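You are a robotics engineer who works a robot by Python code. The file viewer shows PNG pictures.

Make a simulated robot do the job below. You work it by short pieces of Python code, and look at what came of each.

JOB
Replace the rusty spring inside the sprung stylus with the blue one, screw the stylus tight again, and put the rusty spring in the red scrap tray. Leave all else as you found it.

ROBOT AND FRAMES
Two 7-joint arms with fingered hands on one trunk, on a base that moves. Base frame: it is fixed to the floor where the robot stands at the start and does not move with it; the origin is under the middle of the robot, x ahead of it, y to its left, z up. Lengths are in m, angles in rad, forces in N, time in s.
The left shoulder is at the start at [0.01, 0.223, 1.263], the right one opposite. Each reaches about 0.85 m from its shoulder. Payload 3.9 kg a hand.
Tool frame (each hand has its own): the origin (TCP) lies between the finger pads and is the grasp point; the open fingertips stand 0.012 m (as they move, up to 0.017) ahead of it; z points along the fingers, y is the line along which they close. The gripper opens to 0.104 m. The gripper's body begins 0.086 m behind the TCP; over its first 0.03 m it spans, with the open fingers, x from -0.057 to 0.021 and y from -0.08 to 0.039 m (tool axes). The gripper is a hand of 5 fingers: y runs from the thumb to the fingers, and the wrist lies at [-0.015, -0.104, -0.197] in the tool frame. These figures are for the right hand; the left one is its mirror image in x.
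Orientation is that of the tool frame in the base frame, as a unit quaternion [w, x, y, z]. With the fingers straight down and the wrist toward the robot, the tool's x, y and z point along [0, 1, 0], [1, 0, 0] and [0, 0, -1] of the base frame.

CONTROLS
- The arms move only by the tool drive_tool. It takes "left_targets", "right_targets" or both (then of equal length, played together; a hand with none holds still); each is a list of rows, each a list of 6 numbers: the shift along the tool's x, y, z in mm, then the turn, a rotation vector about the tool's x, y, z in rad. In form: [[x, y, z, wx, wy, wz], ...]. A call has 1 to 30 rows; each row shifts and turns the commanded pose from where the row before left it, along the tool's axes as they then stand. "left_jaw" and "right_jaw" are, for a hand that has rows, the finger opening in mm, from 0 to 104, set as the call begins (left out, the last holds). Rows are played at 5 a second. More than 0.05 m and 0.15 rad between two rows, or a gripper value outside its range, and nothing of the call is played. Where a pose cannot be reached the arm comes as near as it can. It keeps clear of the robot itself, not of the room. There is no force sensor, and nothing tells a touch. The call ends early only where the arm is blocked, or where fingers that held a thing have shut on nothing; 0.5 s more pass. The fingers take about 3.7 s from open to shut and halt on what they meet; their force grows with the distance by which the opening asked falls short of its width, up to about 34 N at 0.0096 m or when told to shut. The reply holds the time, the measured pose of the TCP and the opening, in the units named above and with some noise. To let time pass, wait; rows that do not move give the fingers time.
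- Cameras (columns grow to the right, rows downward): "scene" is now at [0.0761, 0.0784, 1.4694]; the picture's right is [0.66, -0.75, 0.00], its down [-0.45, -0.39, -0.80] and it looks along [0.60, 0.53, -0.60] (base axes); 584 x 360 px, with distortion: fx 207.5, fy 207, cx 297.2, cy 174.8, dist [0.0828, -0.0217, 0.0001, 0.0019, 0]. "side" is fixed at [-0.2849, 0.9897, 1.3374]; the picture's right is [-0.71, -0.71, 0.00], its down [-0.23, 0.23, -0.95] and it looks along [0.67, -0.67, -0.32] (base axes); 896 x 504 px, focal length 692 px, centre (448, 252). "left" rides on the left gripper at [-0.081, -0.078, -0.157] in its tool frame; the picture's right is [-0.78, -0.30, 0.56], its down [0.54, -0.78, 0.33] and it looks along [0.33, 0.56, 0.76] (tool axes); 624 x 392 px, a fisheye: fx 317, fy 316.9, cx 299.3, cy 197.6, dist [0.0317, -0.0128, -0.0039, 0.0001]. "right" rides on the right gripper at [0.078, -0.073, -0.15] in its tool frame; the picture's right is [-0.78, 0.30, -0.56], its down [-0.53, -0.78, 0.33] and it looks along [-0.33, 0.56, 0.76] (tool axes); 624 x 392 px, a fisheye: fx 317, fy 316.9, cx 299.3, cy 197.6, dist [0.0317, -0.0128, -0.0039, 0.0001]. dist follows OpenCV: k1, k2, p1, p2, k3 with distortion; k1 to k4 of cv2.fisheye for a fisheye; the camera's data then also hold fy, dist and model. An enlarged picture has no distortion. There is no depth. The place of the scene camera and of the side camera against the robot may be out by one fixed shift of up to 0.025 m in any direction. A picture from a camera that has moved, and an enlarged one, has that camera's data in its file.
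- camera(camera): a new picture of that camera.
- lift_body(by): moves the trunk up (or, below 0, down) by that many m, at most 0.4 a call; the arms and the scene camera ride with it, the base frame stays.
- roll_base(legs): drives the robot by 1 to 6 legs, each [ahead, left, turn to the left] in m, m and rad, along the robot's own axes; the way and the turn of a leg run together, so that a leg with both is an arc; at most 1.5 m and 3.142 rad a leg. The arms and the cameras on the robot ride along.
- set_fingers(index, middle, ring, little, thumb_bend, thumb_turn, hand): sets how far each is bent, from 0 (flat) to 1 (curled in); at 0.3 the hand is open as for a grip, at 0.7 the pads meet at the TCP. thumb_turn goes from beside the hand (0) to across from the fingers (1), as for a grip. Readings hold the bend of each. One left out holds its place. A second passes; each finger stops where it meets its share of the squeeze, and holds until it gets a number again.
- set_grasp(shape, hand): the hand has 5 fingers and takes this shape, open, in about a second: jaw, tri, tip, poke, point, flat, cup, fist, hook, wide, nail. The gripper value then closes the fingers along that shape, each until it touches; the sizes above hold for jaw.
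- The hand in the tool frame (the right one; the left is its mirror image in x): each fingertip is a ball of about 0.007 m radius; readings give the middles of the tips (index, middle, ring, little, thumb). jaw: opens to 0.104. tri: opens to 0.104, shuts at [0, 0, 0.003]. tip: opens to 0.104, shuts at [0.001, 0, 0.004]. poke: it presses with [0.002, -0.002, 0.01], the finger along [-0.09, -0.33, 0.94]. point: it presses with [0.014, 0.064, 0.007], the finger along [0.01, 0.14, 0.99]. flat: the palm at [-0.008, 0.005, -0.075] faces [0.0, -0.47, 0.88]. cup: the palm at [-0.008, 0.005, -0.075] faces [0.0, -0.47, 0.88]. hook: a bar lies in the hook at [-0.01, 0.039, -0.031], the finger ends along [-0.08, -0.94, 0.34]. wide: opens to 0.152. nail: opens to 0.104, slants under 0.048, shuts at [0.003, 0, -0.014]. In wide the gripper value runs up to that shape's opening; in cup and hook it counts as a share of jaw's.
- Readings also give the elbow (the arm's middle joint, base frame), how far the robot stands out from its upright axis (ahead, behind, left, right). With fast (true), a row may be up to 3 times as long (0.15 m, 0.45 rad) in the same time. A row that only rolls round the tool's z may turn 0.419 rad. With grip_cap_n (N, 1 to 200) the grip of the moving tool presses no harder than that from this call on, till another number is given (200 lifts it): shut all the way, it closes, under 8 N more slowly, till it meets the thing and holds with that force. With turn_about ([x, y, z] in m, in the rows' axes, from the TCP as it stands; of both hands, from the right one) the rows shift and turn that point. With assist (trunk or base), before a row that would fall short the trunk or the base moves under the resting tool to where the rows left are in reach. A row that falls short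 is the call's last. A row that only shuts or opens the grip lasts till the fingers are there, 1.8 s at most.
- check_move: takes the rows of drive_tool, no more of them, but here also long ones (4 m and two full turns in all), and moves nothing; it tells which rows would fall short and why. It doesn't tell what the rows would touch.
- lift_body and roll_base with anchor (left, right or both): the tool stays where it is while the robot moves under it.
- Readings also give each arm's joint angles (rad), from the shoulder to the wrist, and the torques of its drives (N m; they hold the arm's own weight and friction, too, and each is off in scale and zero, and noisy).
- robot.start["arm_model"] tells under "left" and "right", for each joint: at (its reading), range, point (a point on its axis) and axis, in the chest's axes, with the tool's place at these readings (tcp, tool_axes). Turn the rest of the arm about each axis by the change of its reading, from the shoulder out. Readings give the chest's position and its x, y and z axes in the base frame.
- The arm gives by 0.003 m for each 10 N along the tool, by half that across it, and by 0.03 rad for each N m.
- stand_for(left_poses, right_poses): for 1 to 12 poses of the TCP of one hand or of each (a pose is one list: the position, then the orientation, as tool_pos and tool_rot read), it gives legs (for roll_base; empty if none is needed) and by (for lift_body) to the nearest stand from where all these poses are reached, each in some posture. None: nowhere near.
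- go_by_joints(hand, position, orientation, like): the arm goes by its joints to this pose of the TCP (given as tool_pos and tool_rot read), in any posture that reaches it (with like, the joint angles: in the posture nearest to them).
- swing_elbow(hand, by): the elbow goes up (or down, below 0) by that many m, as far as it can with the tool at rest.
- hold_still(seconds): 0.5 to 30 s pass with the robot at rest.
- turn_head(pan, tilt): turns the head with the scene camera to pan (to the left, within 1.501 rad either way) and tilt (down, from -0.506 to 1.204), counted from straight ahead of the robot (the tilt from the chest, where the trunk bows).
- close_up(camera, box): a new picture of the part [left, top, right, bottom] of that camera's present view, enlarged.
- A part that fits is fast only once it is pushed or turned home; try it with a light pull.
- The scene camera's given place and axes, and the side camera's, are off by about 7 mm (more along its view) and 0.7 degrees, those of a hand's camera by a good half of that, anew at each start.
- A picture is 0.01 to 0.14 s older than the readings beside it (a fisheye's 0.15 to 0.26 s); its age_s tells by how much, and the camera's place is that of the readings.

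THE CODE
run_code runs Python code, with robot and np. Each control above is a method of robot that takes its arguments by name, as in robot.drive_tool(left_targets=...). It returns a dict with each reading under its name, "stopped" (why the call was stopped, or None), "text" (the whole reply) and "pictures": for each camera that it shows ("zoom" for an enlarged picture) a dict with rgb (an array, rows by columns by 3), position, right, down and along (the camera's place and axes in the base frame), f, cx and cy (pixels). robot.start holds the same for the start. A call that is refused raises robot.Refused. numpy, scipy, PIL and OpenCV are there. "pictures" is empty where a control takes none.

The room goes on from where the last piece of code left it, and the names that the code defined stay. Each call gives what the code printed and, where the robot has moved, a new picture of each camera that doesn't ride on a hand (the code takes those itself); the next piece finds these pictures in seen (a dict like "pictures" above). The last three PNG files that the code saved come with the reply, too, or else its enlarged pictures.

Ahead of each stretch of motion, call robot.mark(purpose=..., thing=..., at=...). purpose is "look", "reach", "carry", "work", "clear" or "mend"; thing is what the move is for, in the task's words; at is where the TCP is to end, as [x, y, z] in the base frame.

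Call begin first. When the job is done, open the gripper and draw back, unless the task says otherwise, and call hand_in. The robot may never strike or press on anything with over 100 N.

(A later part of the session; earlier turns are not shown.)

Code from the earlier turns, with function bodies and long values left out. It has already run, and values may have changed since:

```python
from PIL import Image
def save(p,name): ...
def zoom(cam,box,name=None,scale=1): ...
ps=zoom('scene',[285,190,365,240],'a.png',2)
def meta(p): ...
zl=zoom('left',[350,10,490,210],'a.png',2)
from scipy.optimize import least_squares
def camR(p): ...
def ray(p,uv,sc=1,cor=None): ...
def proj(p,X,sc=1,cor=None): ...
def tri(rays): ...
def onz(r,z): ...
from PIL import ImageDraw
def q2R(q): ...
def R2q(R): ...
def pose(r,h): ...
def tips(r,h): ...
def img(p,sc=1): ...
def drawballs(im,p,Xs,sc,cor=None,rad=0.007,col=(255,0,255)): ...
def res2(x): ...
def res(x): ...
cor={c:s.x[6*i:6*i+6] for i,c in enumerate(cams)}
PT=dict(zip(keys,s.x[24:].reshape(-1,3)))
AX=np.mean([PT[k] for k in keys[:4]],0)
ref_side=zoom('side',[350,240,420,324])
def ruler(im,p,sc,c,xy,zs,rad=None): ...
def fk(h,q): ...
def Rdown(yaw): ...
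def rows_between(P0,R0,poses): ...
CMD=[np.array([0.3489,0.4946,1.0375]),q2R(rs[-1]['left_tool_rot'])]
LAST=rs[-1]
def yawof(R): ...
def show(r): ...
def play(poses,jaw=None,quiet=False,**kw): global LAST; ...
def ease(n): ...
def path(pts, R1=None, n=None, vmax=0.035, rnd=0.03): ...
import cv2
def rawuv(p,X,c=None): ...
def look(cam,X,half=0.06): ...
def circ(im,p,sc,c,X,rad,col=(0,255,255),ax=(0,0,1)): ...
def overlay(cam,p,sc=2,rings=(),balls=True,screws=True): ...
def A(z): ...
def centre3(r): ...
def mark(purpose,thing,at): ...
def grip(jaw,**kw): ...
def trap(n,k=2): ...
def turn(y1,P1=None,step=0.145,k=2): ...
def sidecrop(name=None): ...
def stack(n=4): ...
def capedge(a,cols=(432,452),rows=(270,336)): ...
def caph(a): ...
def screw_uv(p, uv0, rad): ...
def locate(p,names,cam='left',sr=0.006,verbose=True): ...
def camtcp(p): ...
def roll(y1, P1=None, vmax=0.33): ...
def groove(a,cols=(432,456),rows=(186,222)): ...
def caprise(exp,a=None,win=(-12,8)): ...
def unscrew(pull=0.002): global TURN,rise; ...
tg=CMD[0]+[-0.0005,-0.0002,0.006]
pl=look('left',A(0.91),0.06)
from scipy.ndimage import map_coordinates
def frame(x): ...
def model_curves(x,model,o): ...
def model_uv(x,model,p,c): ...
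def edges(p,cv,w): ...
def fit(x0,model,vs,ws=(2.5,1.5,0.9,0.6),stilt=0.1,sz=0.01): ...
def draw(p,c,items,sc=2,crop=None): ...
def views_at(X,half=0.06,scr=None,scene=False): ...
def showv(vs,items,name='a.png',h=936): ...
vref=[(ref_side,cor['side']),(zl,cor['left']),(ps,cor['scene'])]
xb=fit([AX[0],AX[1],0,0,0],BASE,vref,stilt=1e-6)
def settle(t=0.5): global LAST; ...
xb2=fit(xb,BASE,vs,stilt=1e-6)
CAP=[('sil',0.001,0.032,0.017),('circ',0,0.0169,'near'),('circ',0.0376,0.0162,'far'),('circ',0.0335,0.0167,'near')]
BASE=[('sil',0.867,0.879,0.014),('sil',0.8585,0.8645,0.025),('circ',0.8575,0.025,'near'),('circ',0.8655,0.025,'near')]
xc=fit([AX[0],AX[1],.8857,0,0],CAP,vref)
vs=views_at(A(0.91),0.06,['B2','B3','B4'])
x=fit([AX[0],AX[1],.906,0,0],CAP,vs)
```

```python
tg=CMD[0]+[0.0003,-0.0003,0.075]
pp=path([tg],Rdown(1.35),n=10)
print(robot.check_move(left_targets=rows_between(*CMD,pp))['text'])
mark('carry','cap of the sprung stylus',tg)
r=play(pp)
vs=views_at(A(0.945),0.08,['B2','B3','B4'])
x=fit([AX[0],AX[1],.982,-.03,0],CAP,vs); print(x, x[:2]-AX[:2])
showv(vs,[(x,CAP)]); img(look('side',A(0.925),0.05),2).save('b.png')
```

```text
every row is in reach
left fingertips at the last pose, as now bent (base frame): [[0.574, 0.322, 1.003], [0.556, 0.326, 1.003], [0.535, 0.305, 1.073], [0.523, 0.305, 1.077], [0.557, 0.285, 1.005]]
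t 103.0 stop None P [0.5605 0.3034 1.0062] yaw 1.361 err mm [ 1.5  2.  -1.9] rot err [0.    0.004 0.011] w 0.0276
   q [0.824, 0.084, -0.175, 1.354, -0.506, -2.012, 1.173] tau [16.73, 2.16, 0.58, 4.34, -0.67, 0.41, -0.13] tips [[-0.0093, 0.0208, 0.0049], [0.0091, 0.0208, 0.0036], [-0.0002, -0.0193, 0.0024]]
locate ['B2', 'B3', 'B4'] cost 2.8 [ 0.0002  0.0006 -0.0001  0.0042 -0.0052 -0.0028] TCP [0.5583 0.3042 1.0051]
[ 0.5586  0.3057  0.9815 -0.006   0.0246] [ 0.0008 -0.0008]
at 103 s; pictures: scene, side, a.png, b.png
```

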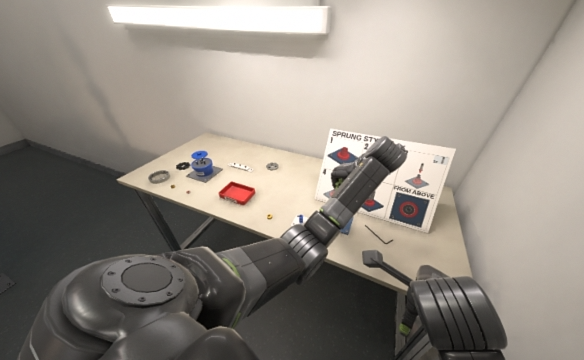

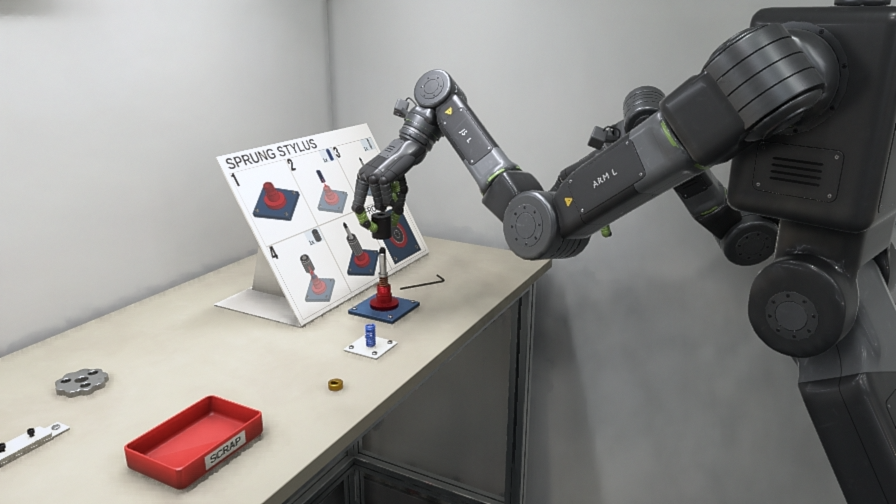

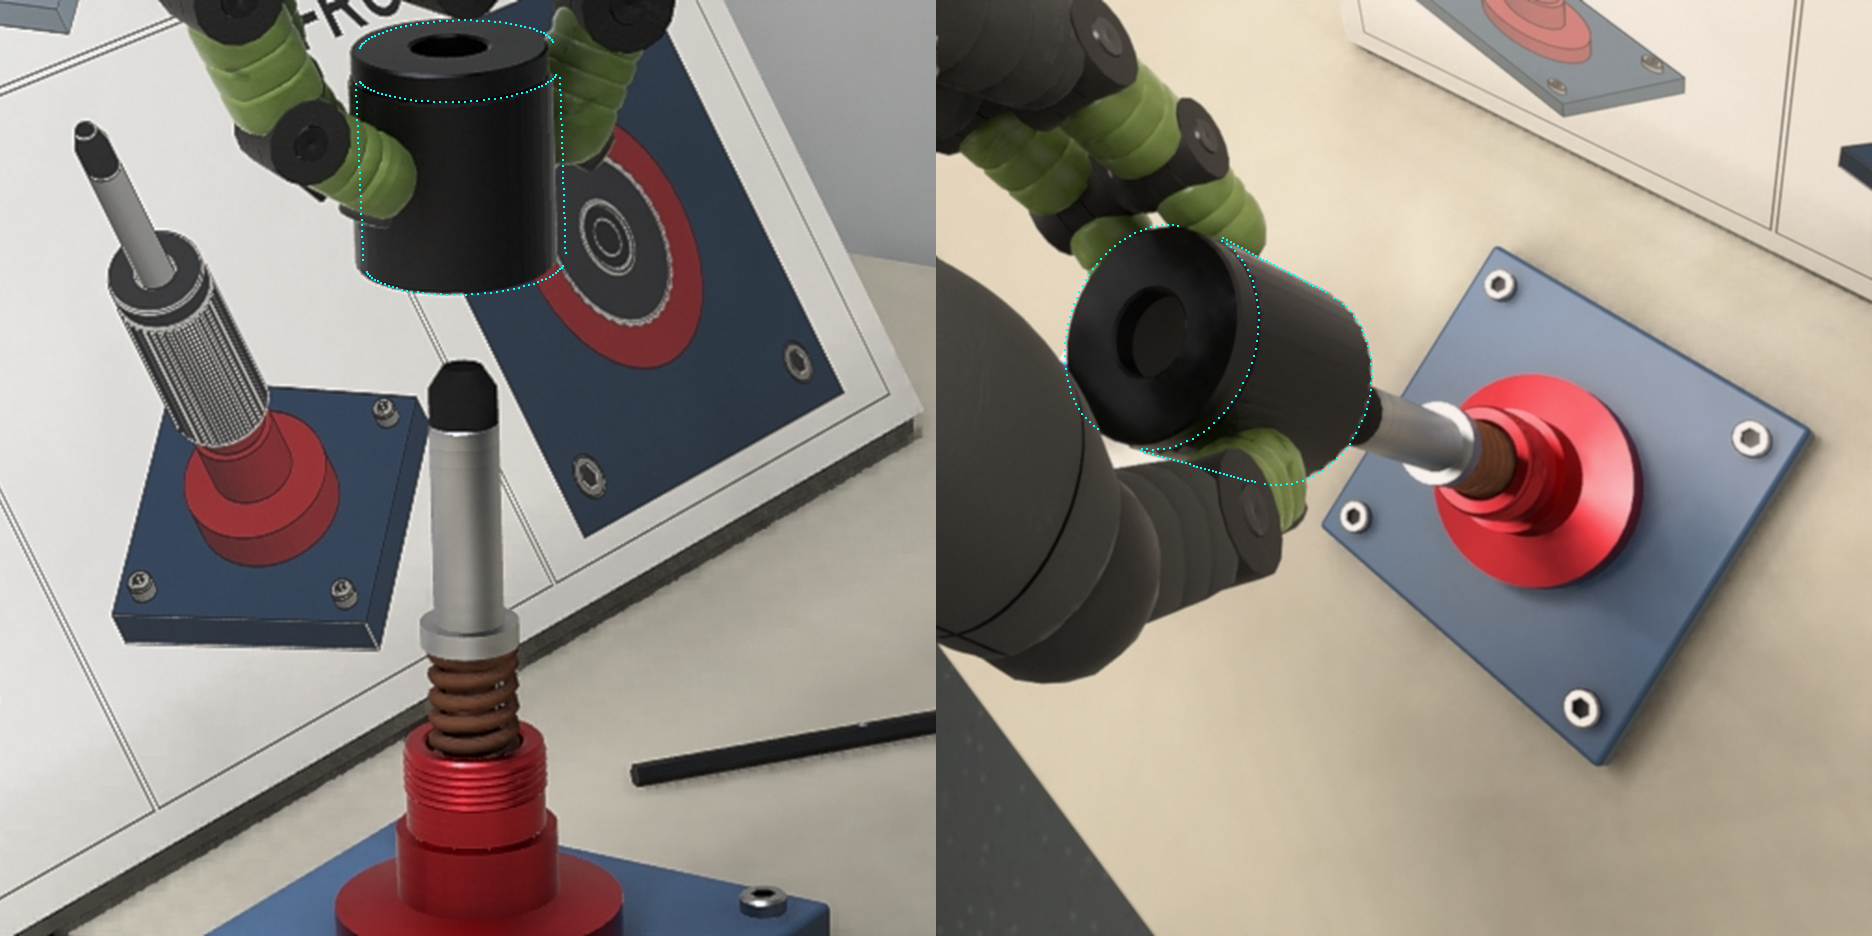

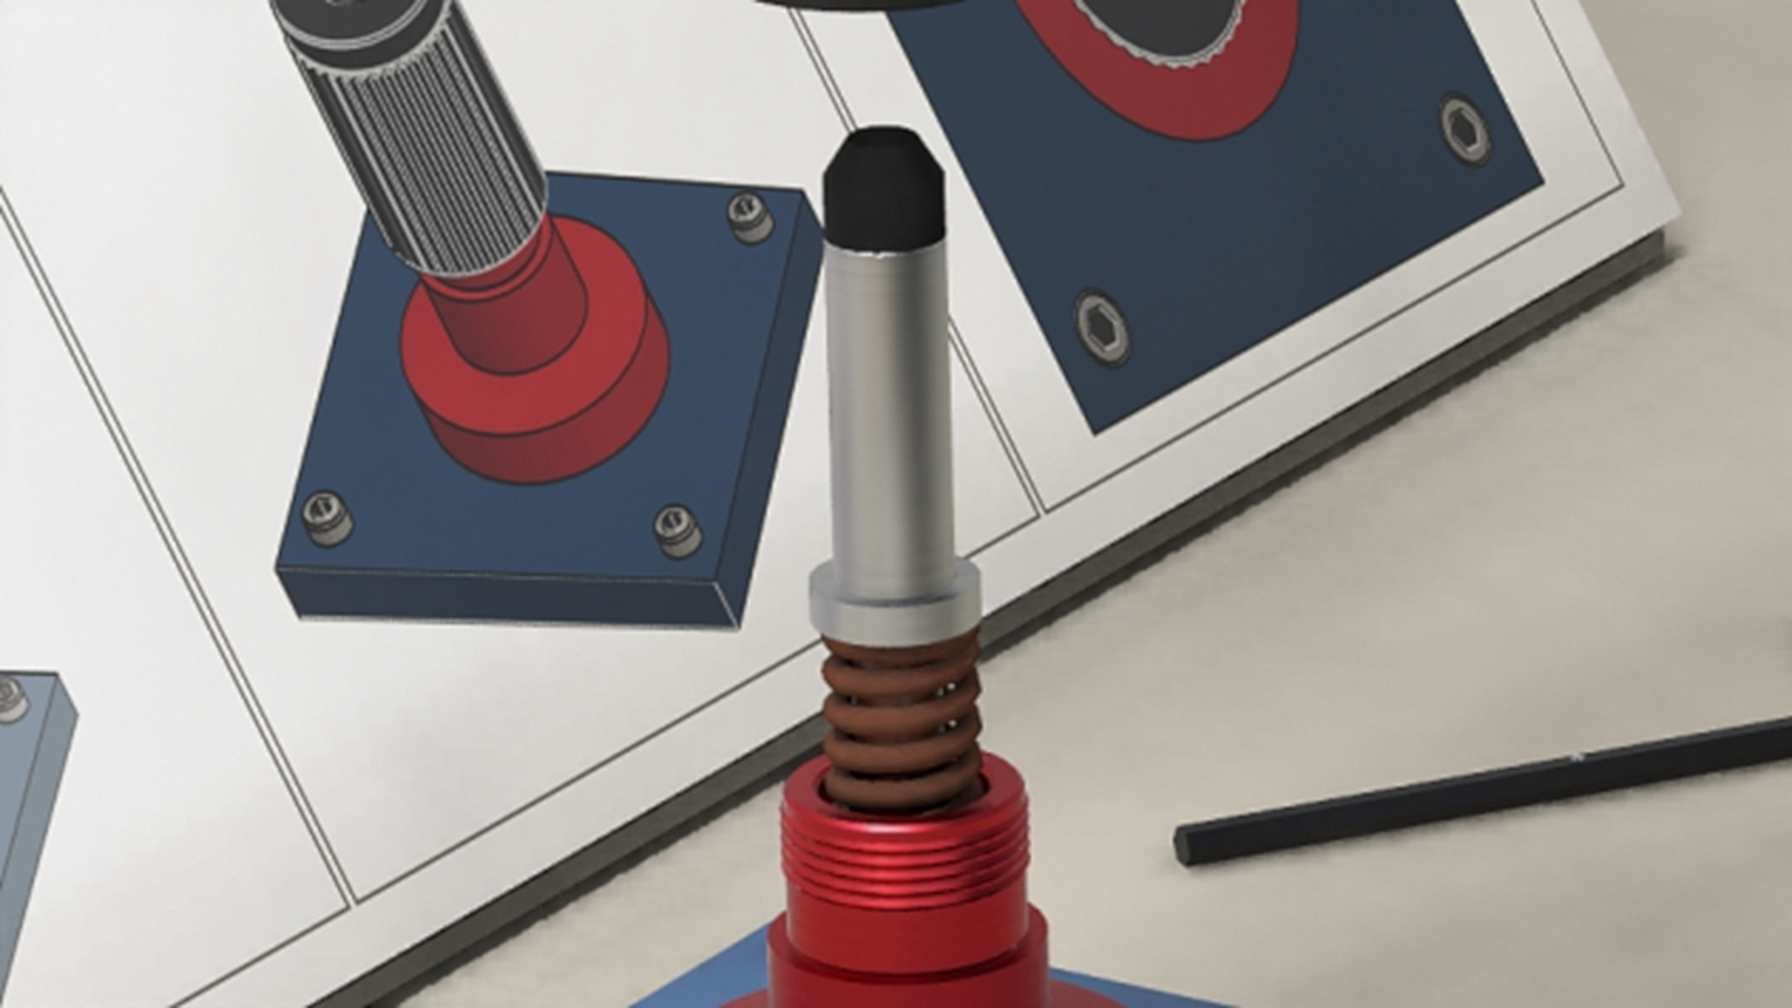

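```python
PLG=[('sil',0.006,0.039,0.006),('sil',0.0005,0.0035,0.0085),('circ',0,0.0085,'near'),('circ',0.0392,0.006,'near'),('circ',0.0487,0.003,'far')]
xp=fit([AX[0],AX[1],.915,0,0],PLG,vs); print('plunger',xp)
ruler(draw(vs[0][0],cor['side'],[(xp,PLG)],2),vs[0][0],2,cor['side'],AX,np.arange(.88,.975,.005)).crop((500,300,1300,1008)).save('b.png')
CMD[1]=Rdown(1.361)
PARK=np.array([0.473,0.255]); YW=0.3
zt=CMD[0][2]-(0.9815-0.8505)
pp=path([np.r_[PARK,CMD[0][2]+0.003],np.r_[PARK,zt+0.008]],Rdown(YW),rnd=0.045,n=15)
pp+=[(np.r_[PARK,zt+d],Rdown(YW)) for d in (0.005,0.002,0.0)]
print(robot.check_move(left_targets=rows_between(*CMD,pp))['text'])
mark('carry','cap of the sprung stylus',pp[-1][0])
r=play(pp)
Xc=np.r_[PARK,0.87]
vs=views_at(Xc,0.07)
P,R=pose(LAST,'left'); x0=P+R@[0,0.0015,0.0245]
x=fit(np.r_[x0,0,0],CAP,vs,ws=(3.5,2.5,1.5,.9,.6)); print(x0,x); showv(vs,[(x,CAP)])
```

```text
plunger [ 0.5568  0.308   0.9138  0.0132 -0.0255]
every row is in reach
left fingertips at the last pose, as now bent (base frame): [[0.497, 0.255, 0.872], [0.492, 0.272, 0.872], [0.463, 0.28, 0.942], [0.458, 0.291, 0.946], [0.456, 0.252, 0.874]]
t 107.1 stop None P [0.4747 0.2565 0.8774] yaw 0.298 err mm [1.7 1.5 0.3] rot err [-0.006 -0.001 -0.002] w 0.0275
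   q [0.222, 0.281, -0.18, 1.873, 0.014, -1.466, 0.518] tau [9.31, 3.51, 1.97, 5.42, -0.47, 0.73, -0.1] tips [[-0.0093, 0.0208, 0.0049], [0.0083, 0.0208, 0.0037], [0.0007, -0.0198, 0.0023]]
[0.4762 0.2568 0.8529] [0.475  0.2562 0.8521 0.0214 0.0591]
at 107 s; pictures: scene, side, b.png, a.png
```

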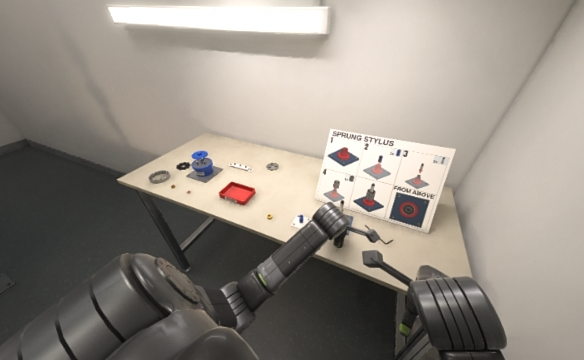

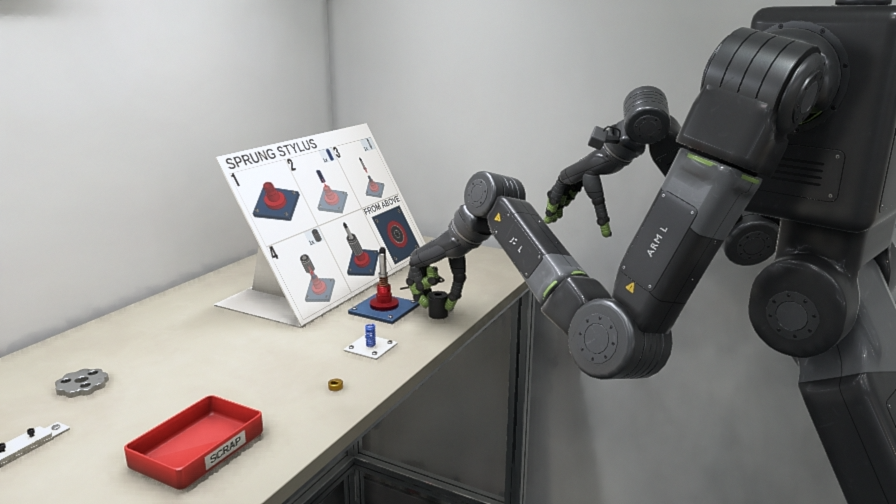

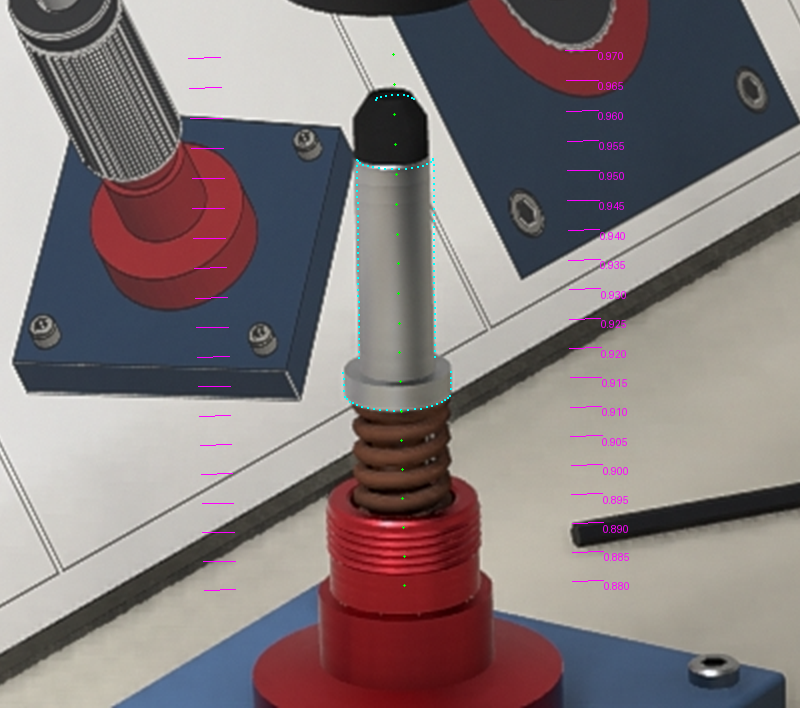

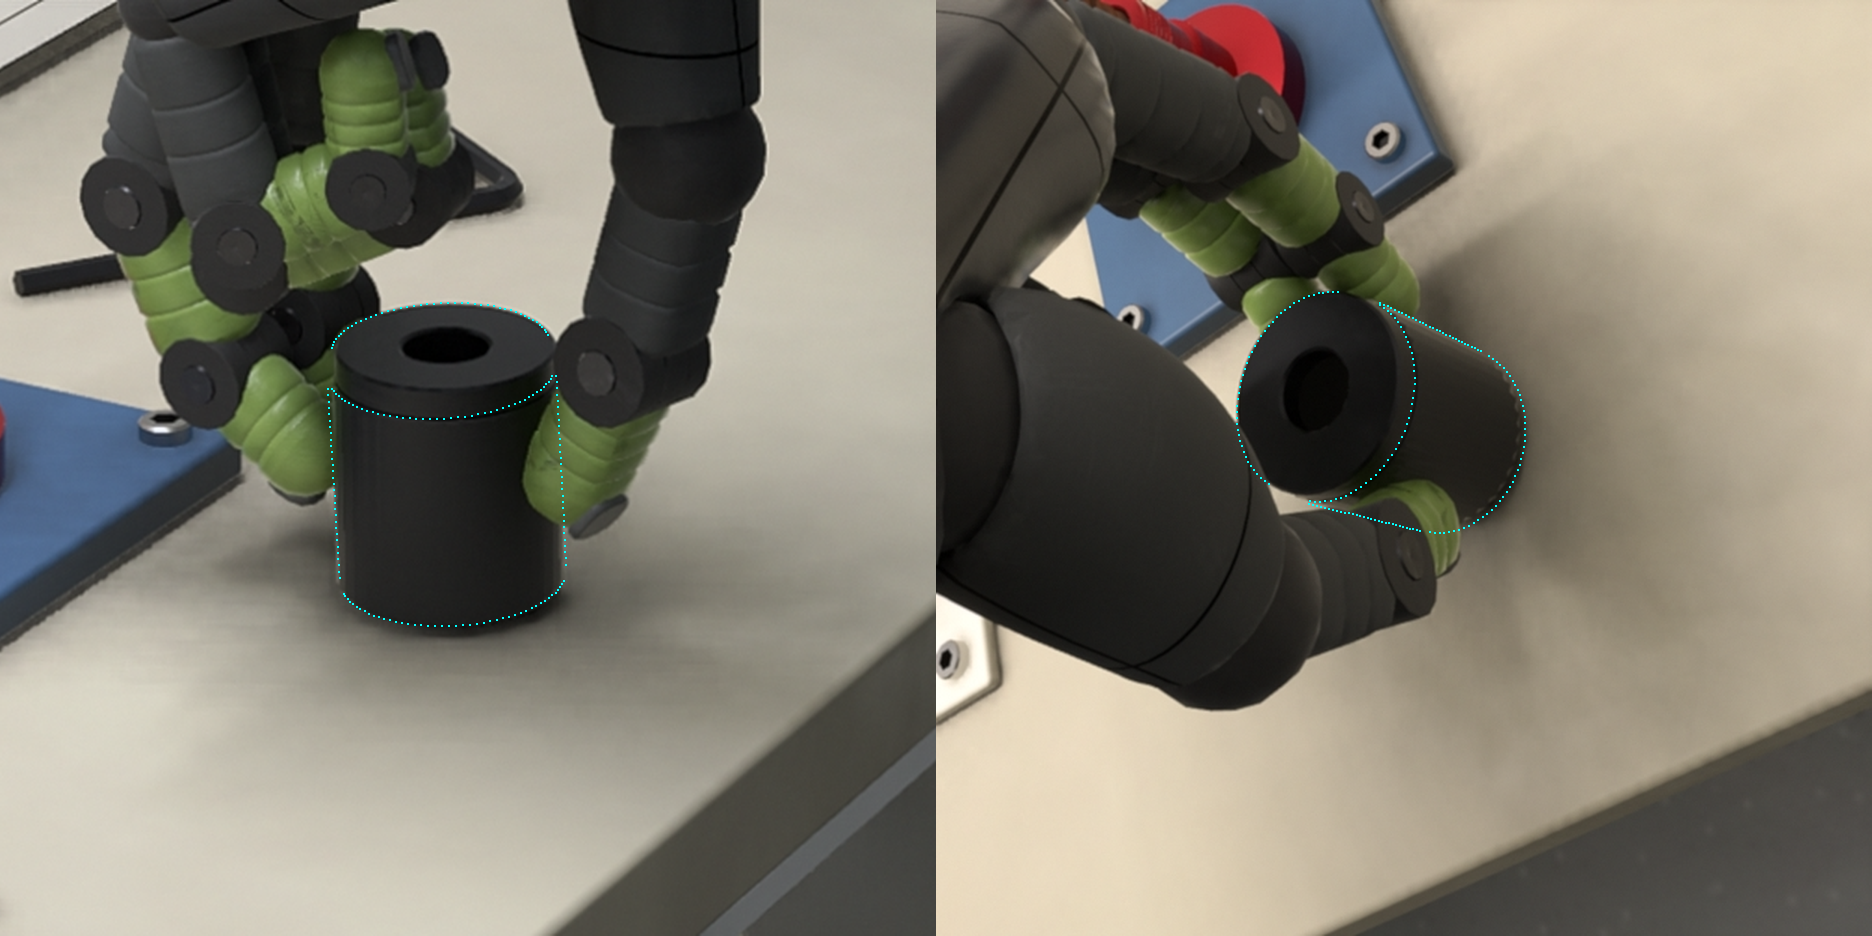

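```python
mark('carry','cap of the sprung stylus',CMD[0]-[0,0,0.0022])
r=play(path([CMD[0]-[0,0,0.0022]],n=2))
vs=views_at(Xc,0.07); x=fit(np.r_[x[:3]-[0,0,.002],0,0],CAP,vs); print(x)
mark('clear','cap of the sprung stylus',CMD[0]+[0,0,0.11])
r=grip(44)
vs=views_at(Xc,0.07); xcap=fit(np.r_[x[:3],0,0],CAP,vs,stilt=1e-5); print(xcap); showv(vs,[(xcap,CAP)],'b.png',700)
E=pose(LAST,'left')[0]-CMD[0]; print(E)
tg=A(0.985)-Rdown(YW)@[0,0.002,0]-[0.001,0.001,0]
mark('reach','plunger of the sprung stylus',tg-[0,0,0.041])
r=play(path([CMD[0]+[0,0,0.118],tg+[0,0,0.008],tg],rnd=0.035,n=12))
settle()
vs=views_at(A(0.945),0.06,['B1','B2','B4'])
PLG=[('sil',0.006,0.039,0.006),('sil',0.0005,0.0035,0.0085),('circ',0,0.0085,'near'),('circ',0.040,0.006,'near'),('circ',0.050,0.003,'far')]
xp=fit([AX[0],AX[1],.9135,0,0],PLG,vs); print('plunger',xp); showv(vs,[(xp,PLG)])
```

```text
t 108.1 stop None P [0.4741 0.2578 0.8745] yaw 0.298 err mm [ 1.1  2.8 -0.4] rot err [-0.004 -0.002 -0.002] w 0.0288
   q [0.216, 0.283, -0.18, 1.869, 0.014, -1.459, 0.518] tau [9.17, 3.16, 1.96, 5.17, -0.33, 0.6, -0.08] tips [[-0.0093, 0.0208, 0.0049], [0.0093, 0.0212, 0.0033], [0.0007, -0.0198, 0.0023]]
[ 0.4741  0.2592  0.8505 -0.0002  0.0029]
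t 109.6 stop None P [0.474  0.2577 0.8744] yaw 0.298 err mm [ 1.   2.7 -0.5] rot err [-0.006 -0.001 -0.002] w 0.0434
   q [0.216, 0.283, -0.18, 1.869, 0.014, -1.459, 0.518] tau [9.56, 3.97, 2.12, 5.47, -0.41, 0.7, -0.08] tips [[-0.0086, 0.0288, 0.0039], [0.0089, 0.029, 0.0045], [-0.0003, -0.0303, 0.0036]]
[0.4739 0.2591 0.8505 0.     0.    ]
[ 0.001   0.0027 -0.0005]
t 112.5 stop None P [0.5566 0.3085 0.9822] yaw 0.298 err mm [ 1.7  3.6 -2.8] rot err [-0.002  0.004 -0.002] w 0.0434
   q [0.593, 0.321, -0.108, 1.667, 0.136, -1.623, 0.367] tau [13.19, 4.77, 2.19, 5.08, -0.4, 0.79, -0.05] tips [[-0.0086, 0.0288, 0.0039], [0.0089, 0.029, 0.0045], [-0.0003, -0.0303, 0.0036]]
t 113.0 stop None P [0.5567 0.3086 0.9824] yaw 0.299 err mm [ 1.8  3.7 -2.6] rot err [-0.002  0.004 -0.001] w 0.0434
   q [0.593, 0.321, -0.108, 1.667, 0.136, -1.623, 0.367] tau [13.83, 4.73, 2.14, 4.9, -0.29, 0.72, -0.08] tips [[-0.0086, 0.0288, 0.0039], [0.0089, 0.029, 0.0045], [-0.0003, -0.0303, 0.0036]]
locate ['B1', 'B2', 'B4'] cost 0.7 [-0.0002 -0.0004 -0.0004 -0.0036 -0.0012  0.0002] TCP [0.5556 0.3094 0.9822]
plunger [0.558  0.3068 0.9133 0.0085 0.0059]
at 113 s; pictures: scene, side, b.png, a.png
```

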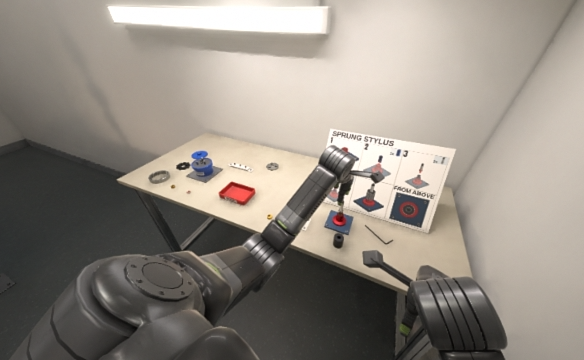

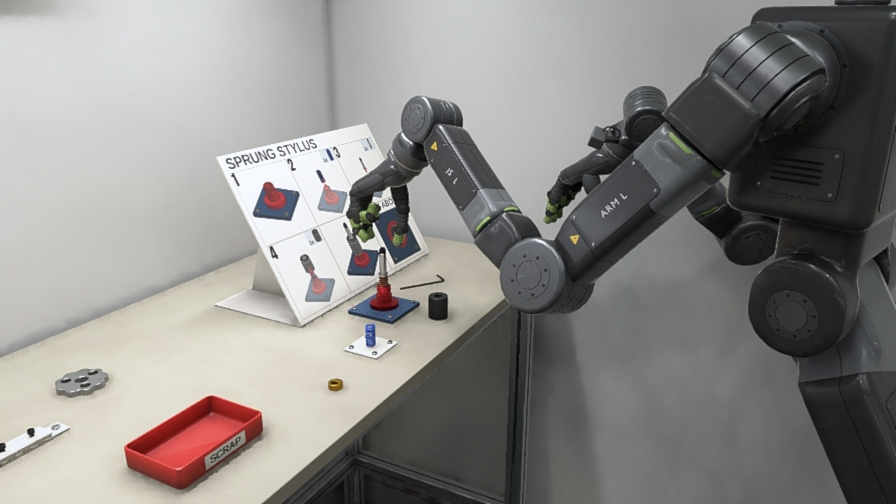

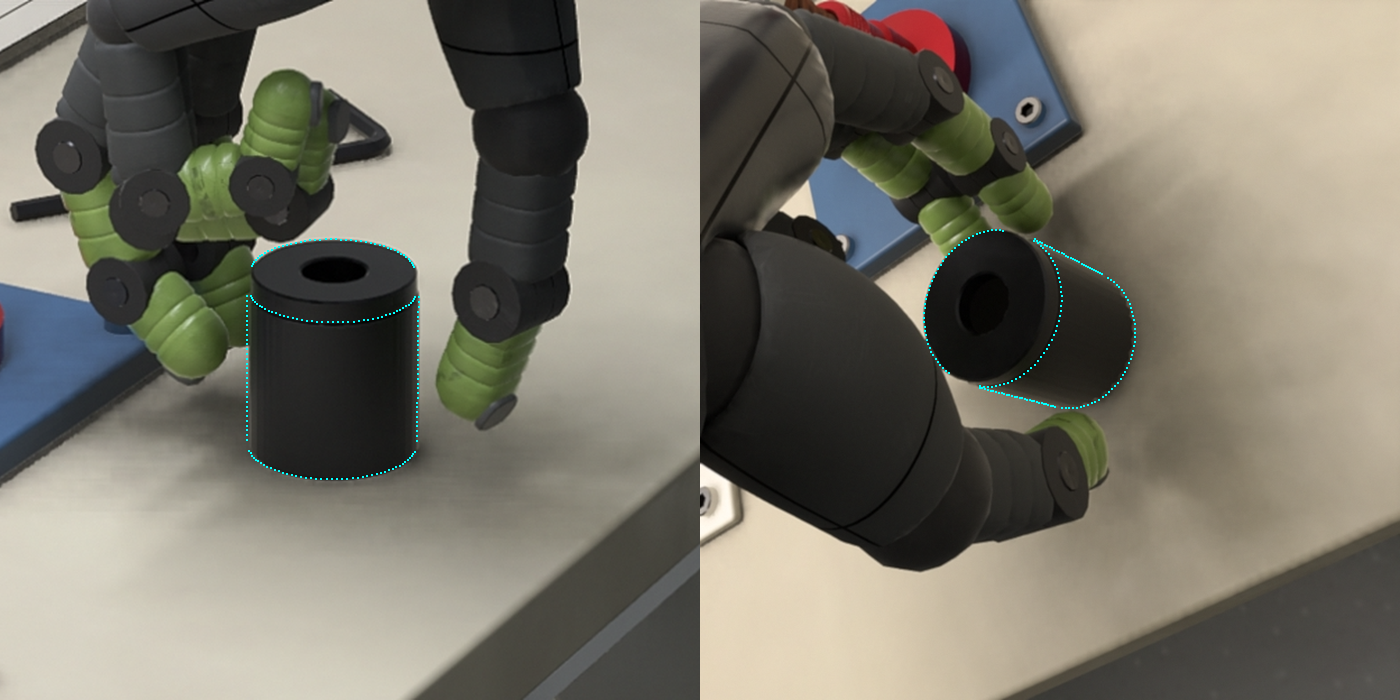

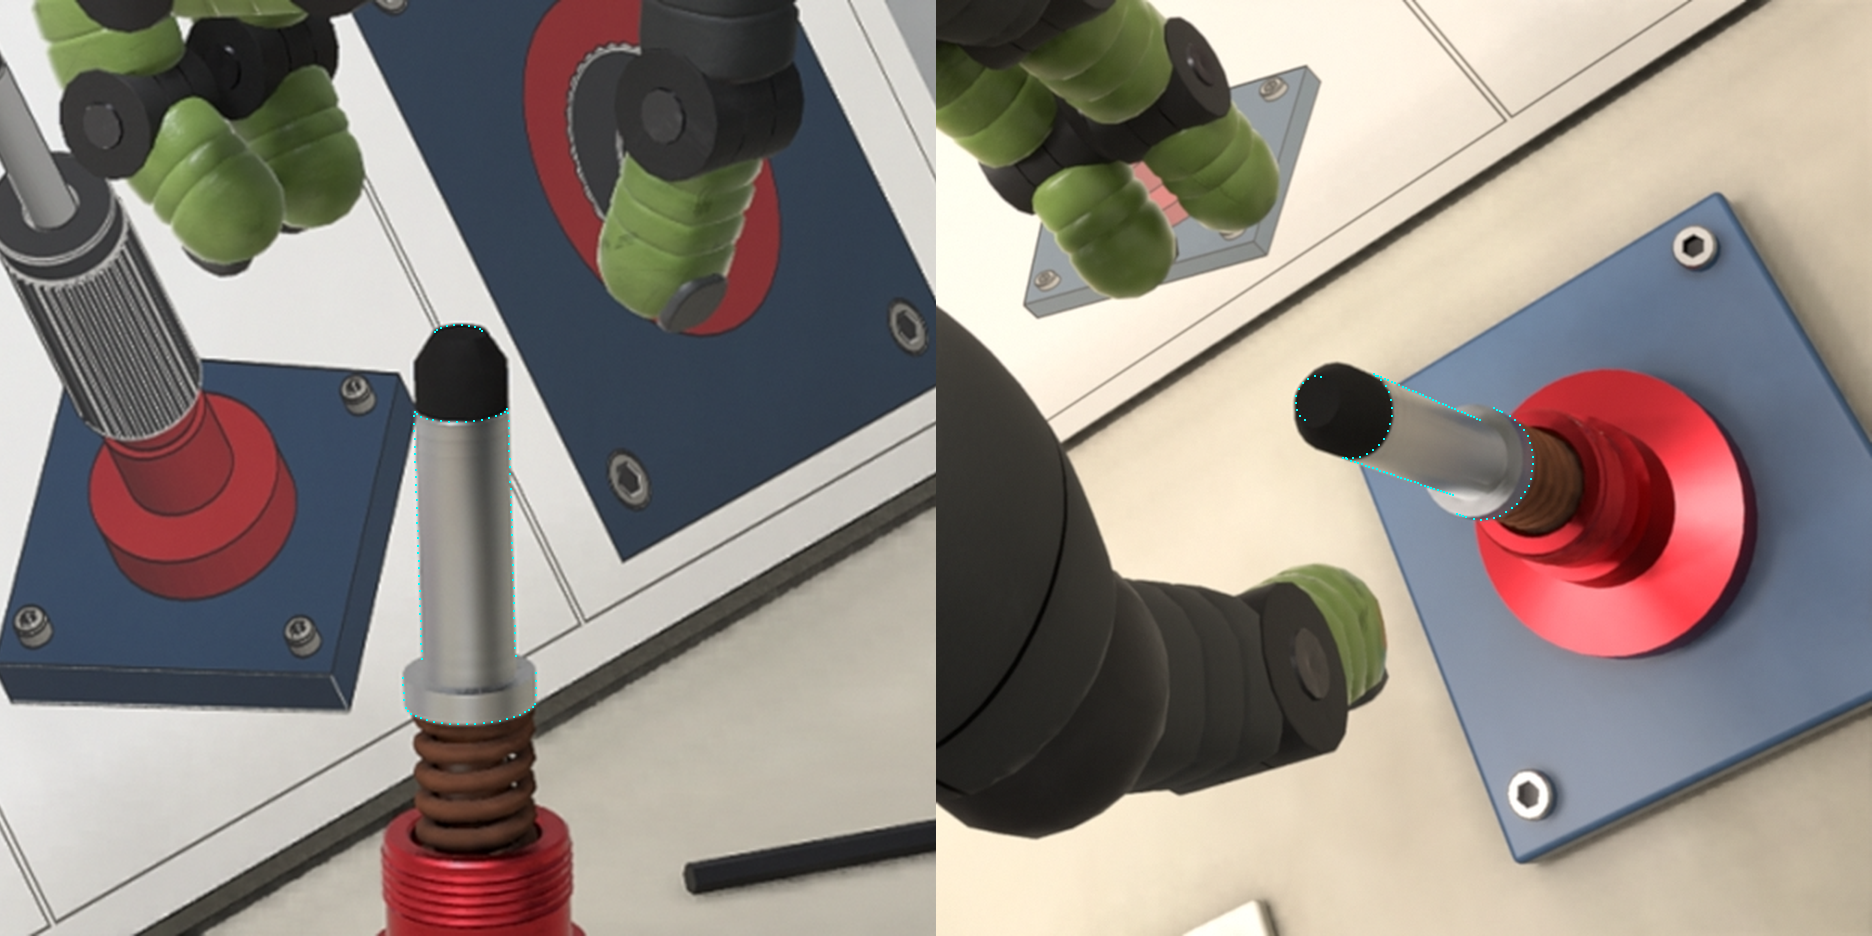

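```python
def tcp(scr):
    pw=look('left',np.mean([PT[k] for k in scr],0),0.085); return locate(pw,scr)[1]
T=tcp(['B1','B2','B4'])
want=np.array([0.5582,0.3069,0.944])-Rdown(YW)@[0,0.0018,0]
d=want-T
mark('reach','plunger of the sprung stylus',want)
r=play(path([CMD[0]+[d[0],d[1],-0.012],CMD[0]+d],n=6),jaw=22)
T=tcp(['B1','B2','B4']); print(T-want)
vs=views_at(A(0.935),0.05,['B1','B2','B4']); showv(vs,[(xp,PLG)])
```

```text
locate ['B1', 'B2', 'B4'] cost 0.7 [-0.0002 -0.0004 -0.0004 -0.0035 -0.0012  0.0003] TCP [0.5556 0.3094 0.9822]
t 114.7 stop None P [0.559  0.3055 0.9452] yaw 0.299 err mm [ 3.2  3.7 -1.6] rot err [-0.002  0.004 -0.001] w 0.0216
   q [0.536, 0.305, -0.119, 1.621, 0.115, -1.524, 0.38] tau [13.17, 4.39, 2.1, 5.14, -0.42, 0.69, -0.06] tips [[-0.009, 0.0181, 0.0039], [0.009, 0.0185, 0.0038], [-0.0005, -0.02, 0.0036]]
locate ['B1', 'B2', 'B4'] cost 0.9 [ 0.0014 -0.0007 -0.0001 -0.0037 -0.0001  0.0018] TCP [0.557  0.3061 0.9438]
[ 0.0005 -0.0003 -0.0002]
locate ['B1', 'B2', 'B4'] cost 0.9 [ 0.0014 -0.0007 -0.0001 -0.0037 -0.0001  0.0018] TCP [0.557  0.3061 0.9438]
at 115 s; pictures: scene, side, a.png
```

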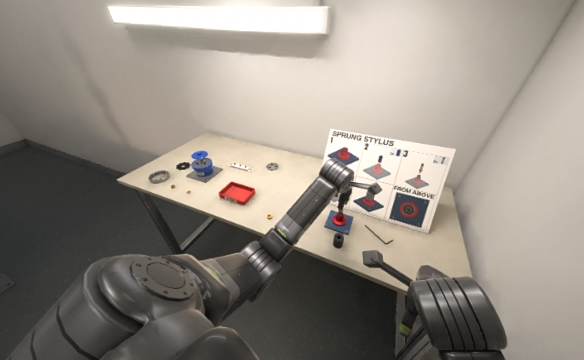

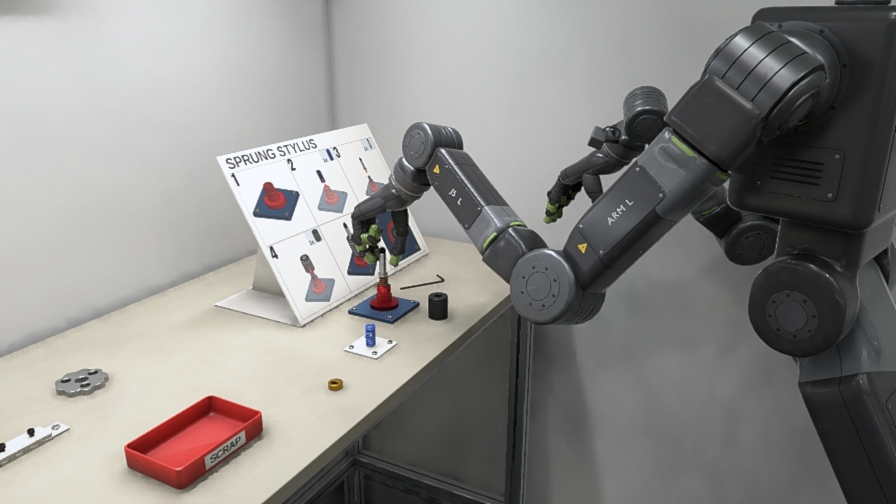

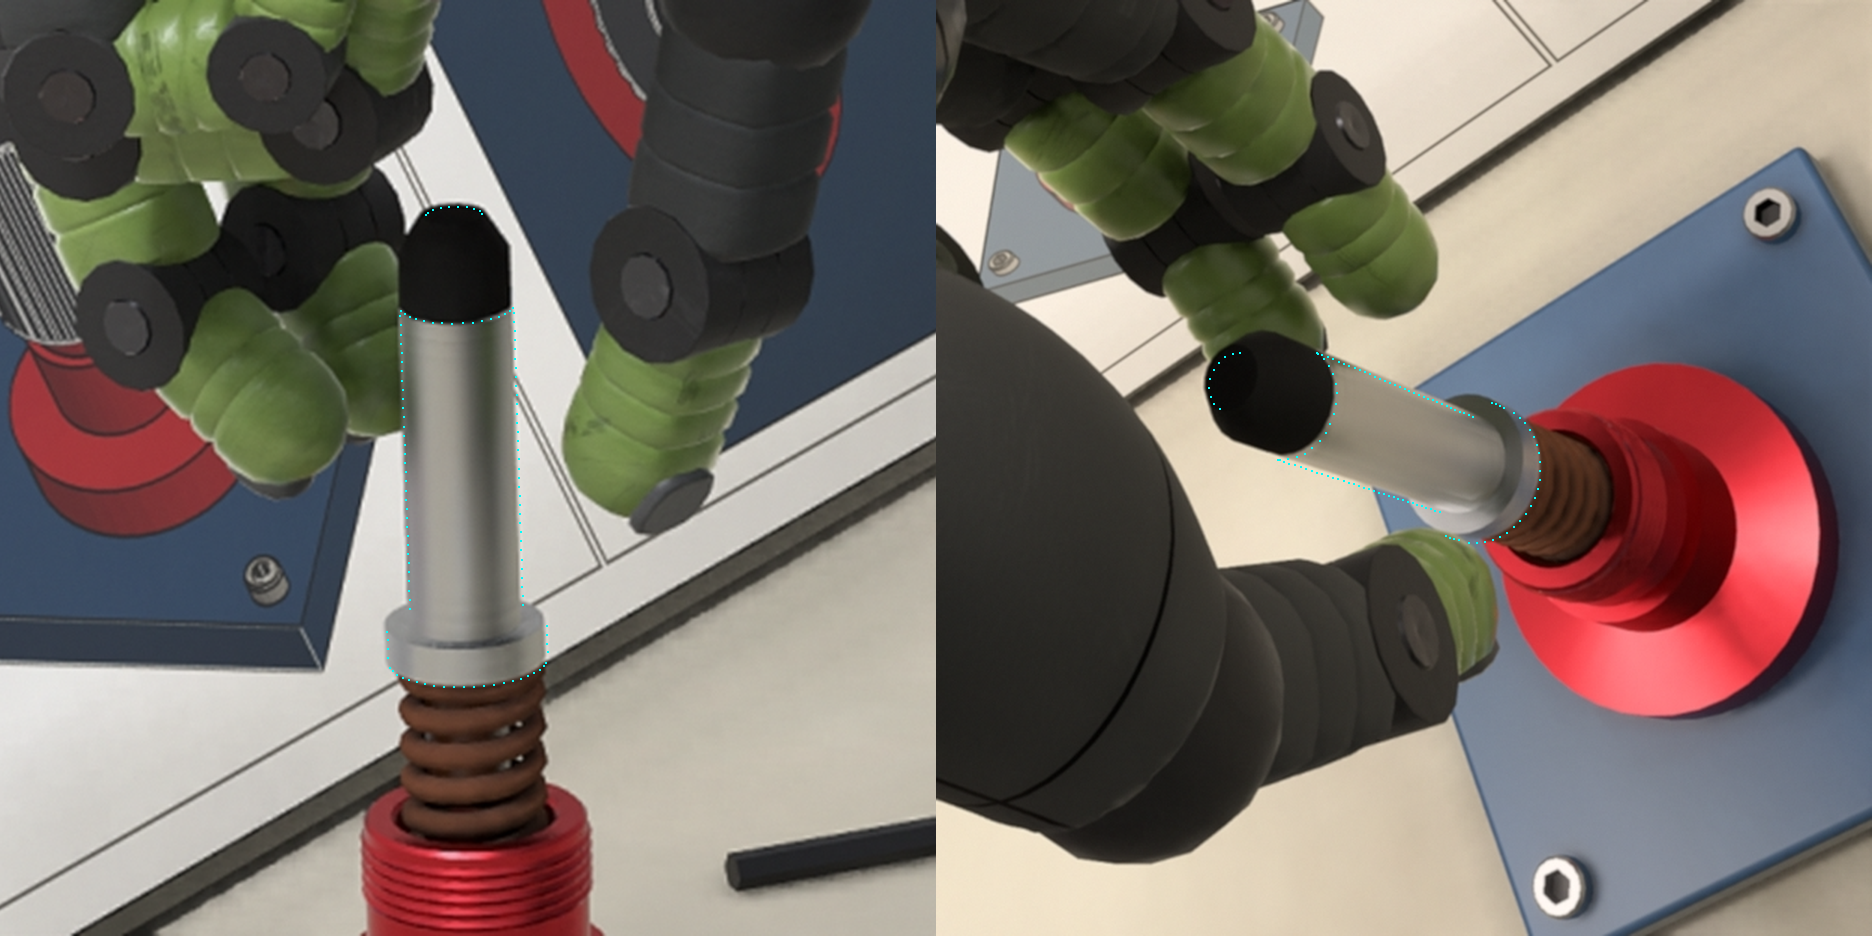

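```python
mark('reach','plunger of the sprung stylus',want)
r=grip(0,grip_cap_n=7)
vs=views_at(A(0.935),0.05,['B1','B2','B4']); x=fit(xp,PLG,vs); print(x); showv(vs,[(x,PLG)],'b.png')
```

```text
t 116.3 stop None P [0.5591 0.3057 0.945 ] yaw 0.299 err mm [ 3.3  3.9 -1.8] rot err [-0.002  0.004 -0.001] w 0.001
   q [0.536, 0.307, -0.119, 1.621, 0.115, -1.522, 0.38] tau [13.21, 5.16, 2.15, 4.96, -0.29, 0.71, -0.09] tips [[-0.0077, 0.0085, 0.0033], [0.0079, 0.0078, 0.0049], [-0.001, -0.01, 0.0037]]
locate ['B1', 'B2', 'B4'] cost 0.8 [ 0.0017 -0.0008 -0.0004 -0.0034 -0.0003  0.0011] TCP [0.5572 0.306  0.9437]
[0.5583 0.3058 0.9134 0.002  0.0083]
at 116 s; pictures: scene, side, b.png
```

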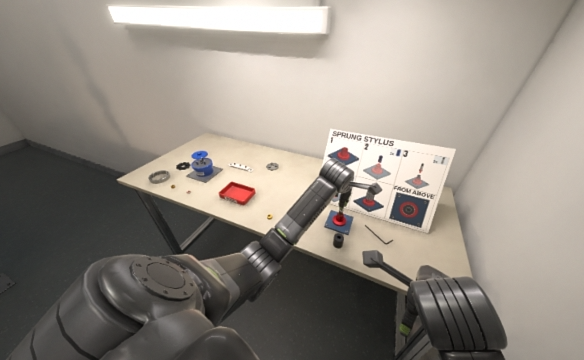

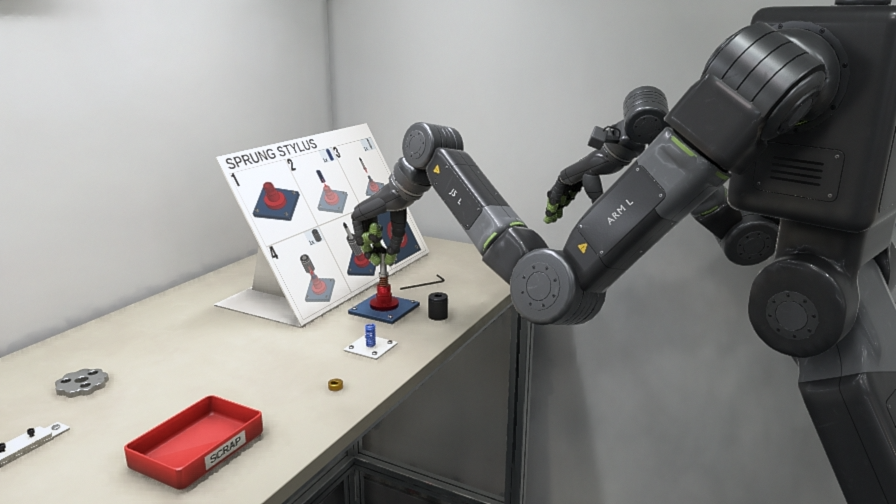

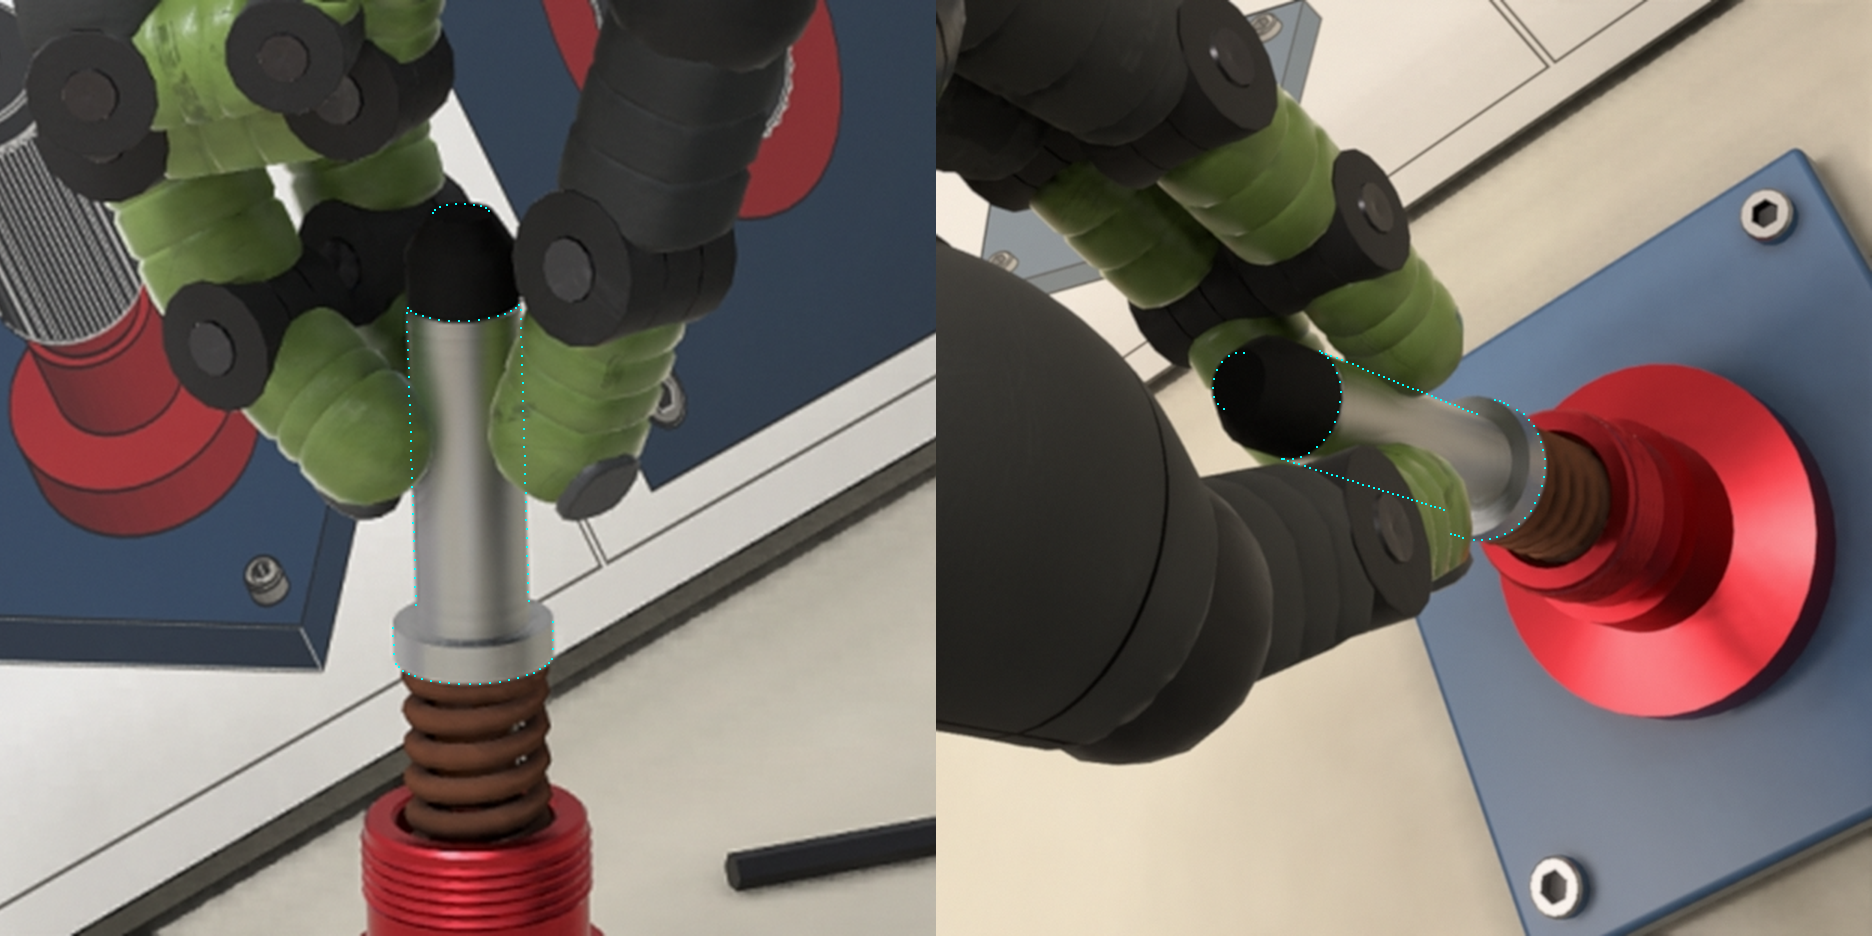

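```python
mark('carry','plunger of the sprung stylus',want+[0,0,0.022])
r=play(path([CMD[0]+[-0.0003,0.0003,0.022]],n=5))
vs=views_at(A(0.94),0.05,['B1','B2','B4']); x=fit(x+[0,0,.022,0,0],PLG,vs); print(x); showv(vs,[(x,PLG)],'b.png')
```

```text
t 117.6 stop None P [0.5568 0.3063 0.968 ] yaw 0.299 err mm [ 1.3  4.2 -0.8] rot err [-0.     0.003 -0.001] w 0.0023
   q [0.569, 0.311, -0.113, 1.651, 0.124, -1.583, 0.374] tau [13.84, 5.04, 2.35, 5.17, -0.26, 0.74, -0.07] tips [[-0.0077, 0.0085, 0.0033], [0.0079, 0.0078, 0.0049], [-0.0006, -0.0097, 0.0029]]
locate ['B1', 'B2', 'B4'] cost 1.0 [ 0.0014 -0.0002  0.0017 -0.0031 -0.      0.0028] TCP [0.5568 0.3066 0.9643]
[ 0.5588  0.3074  0.9354 -0.028  -0.0184]
at 118 s; pictures: scene, side, b.png
```

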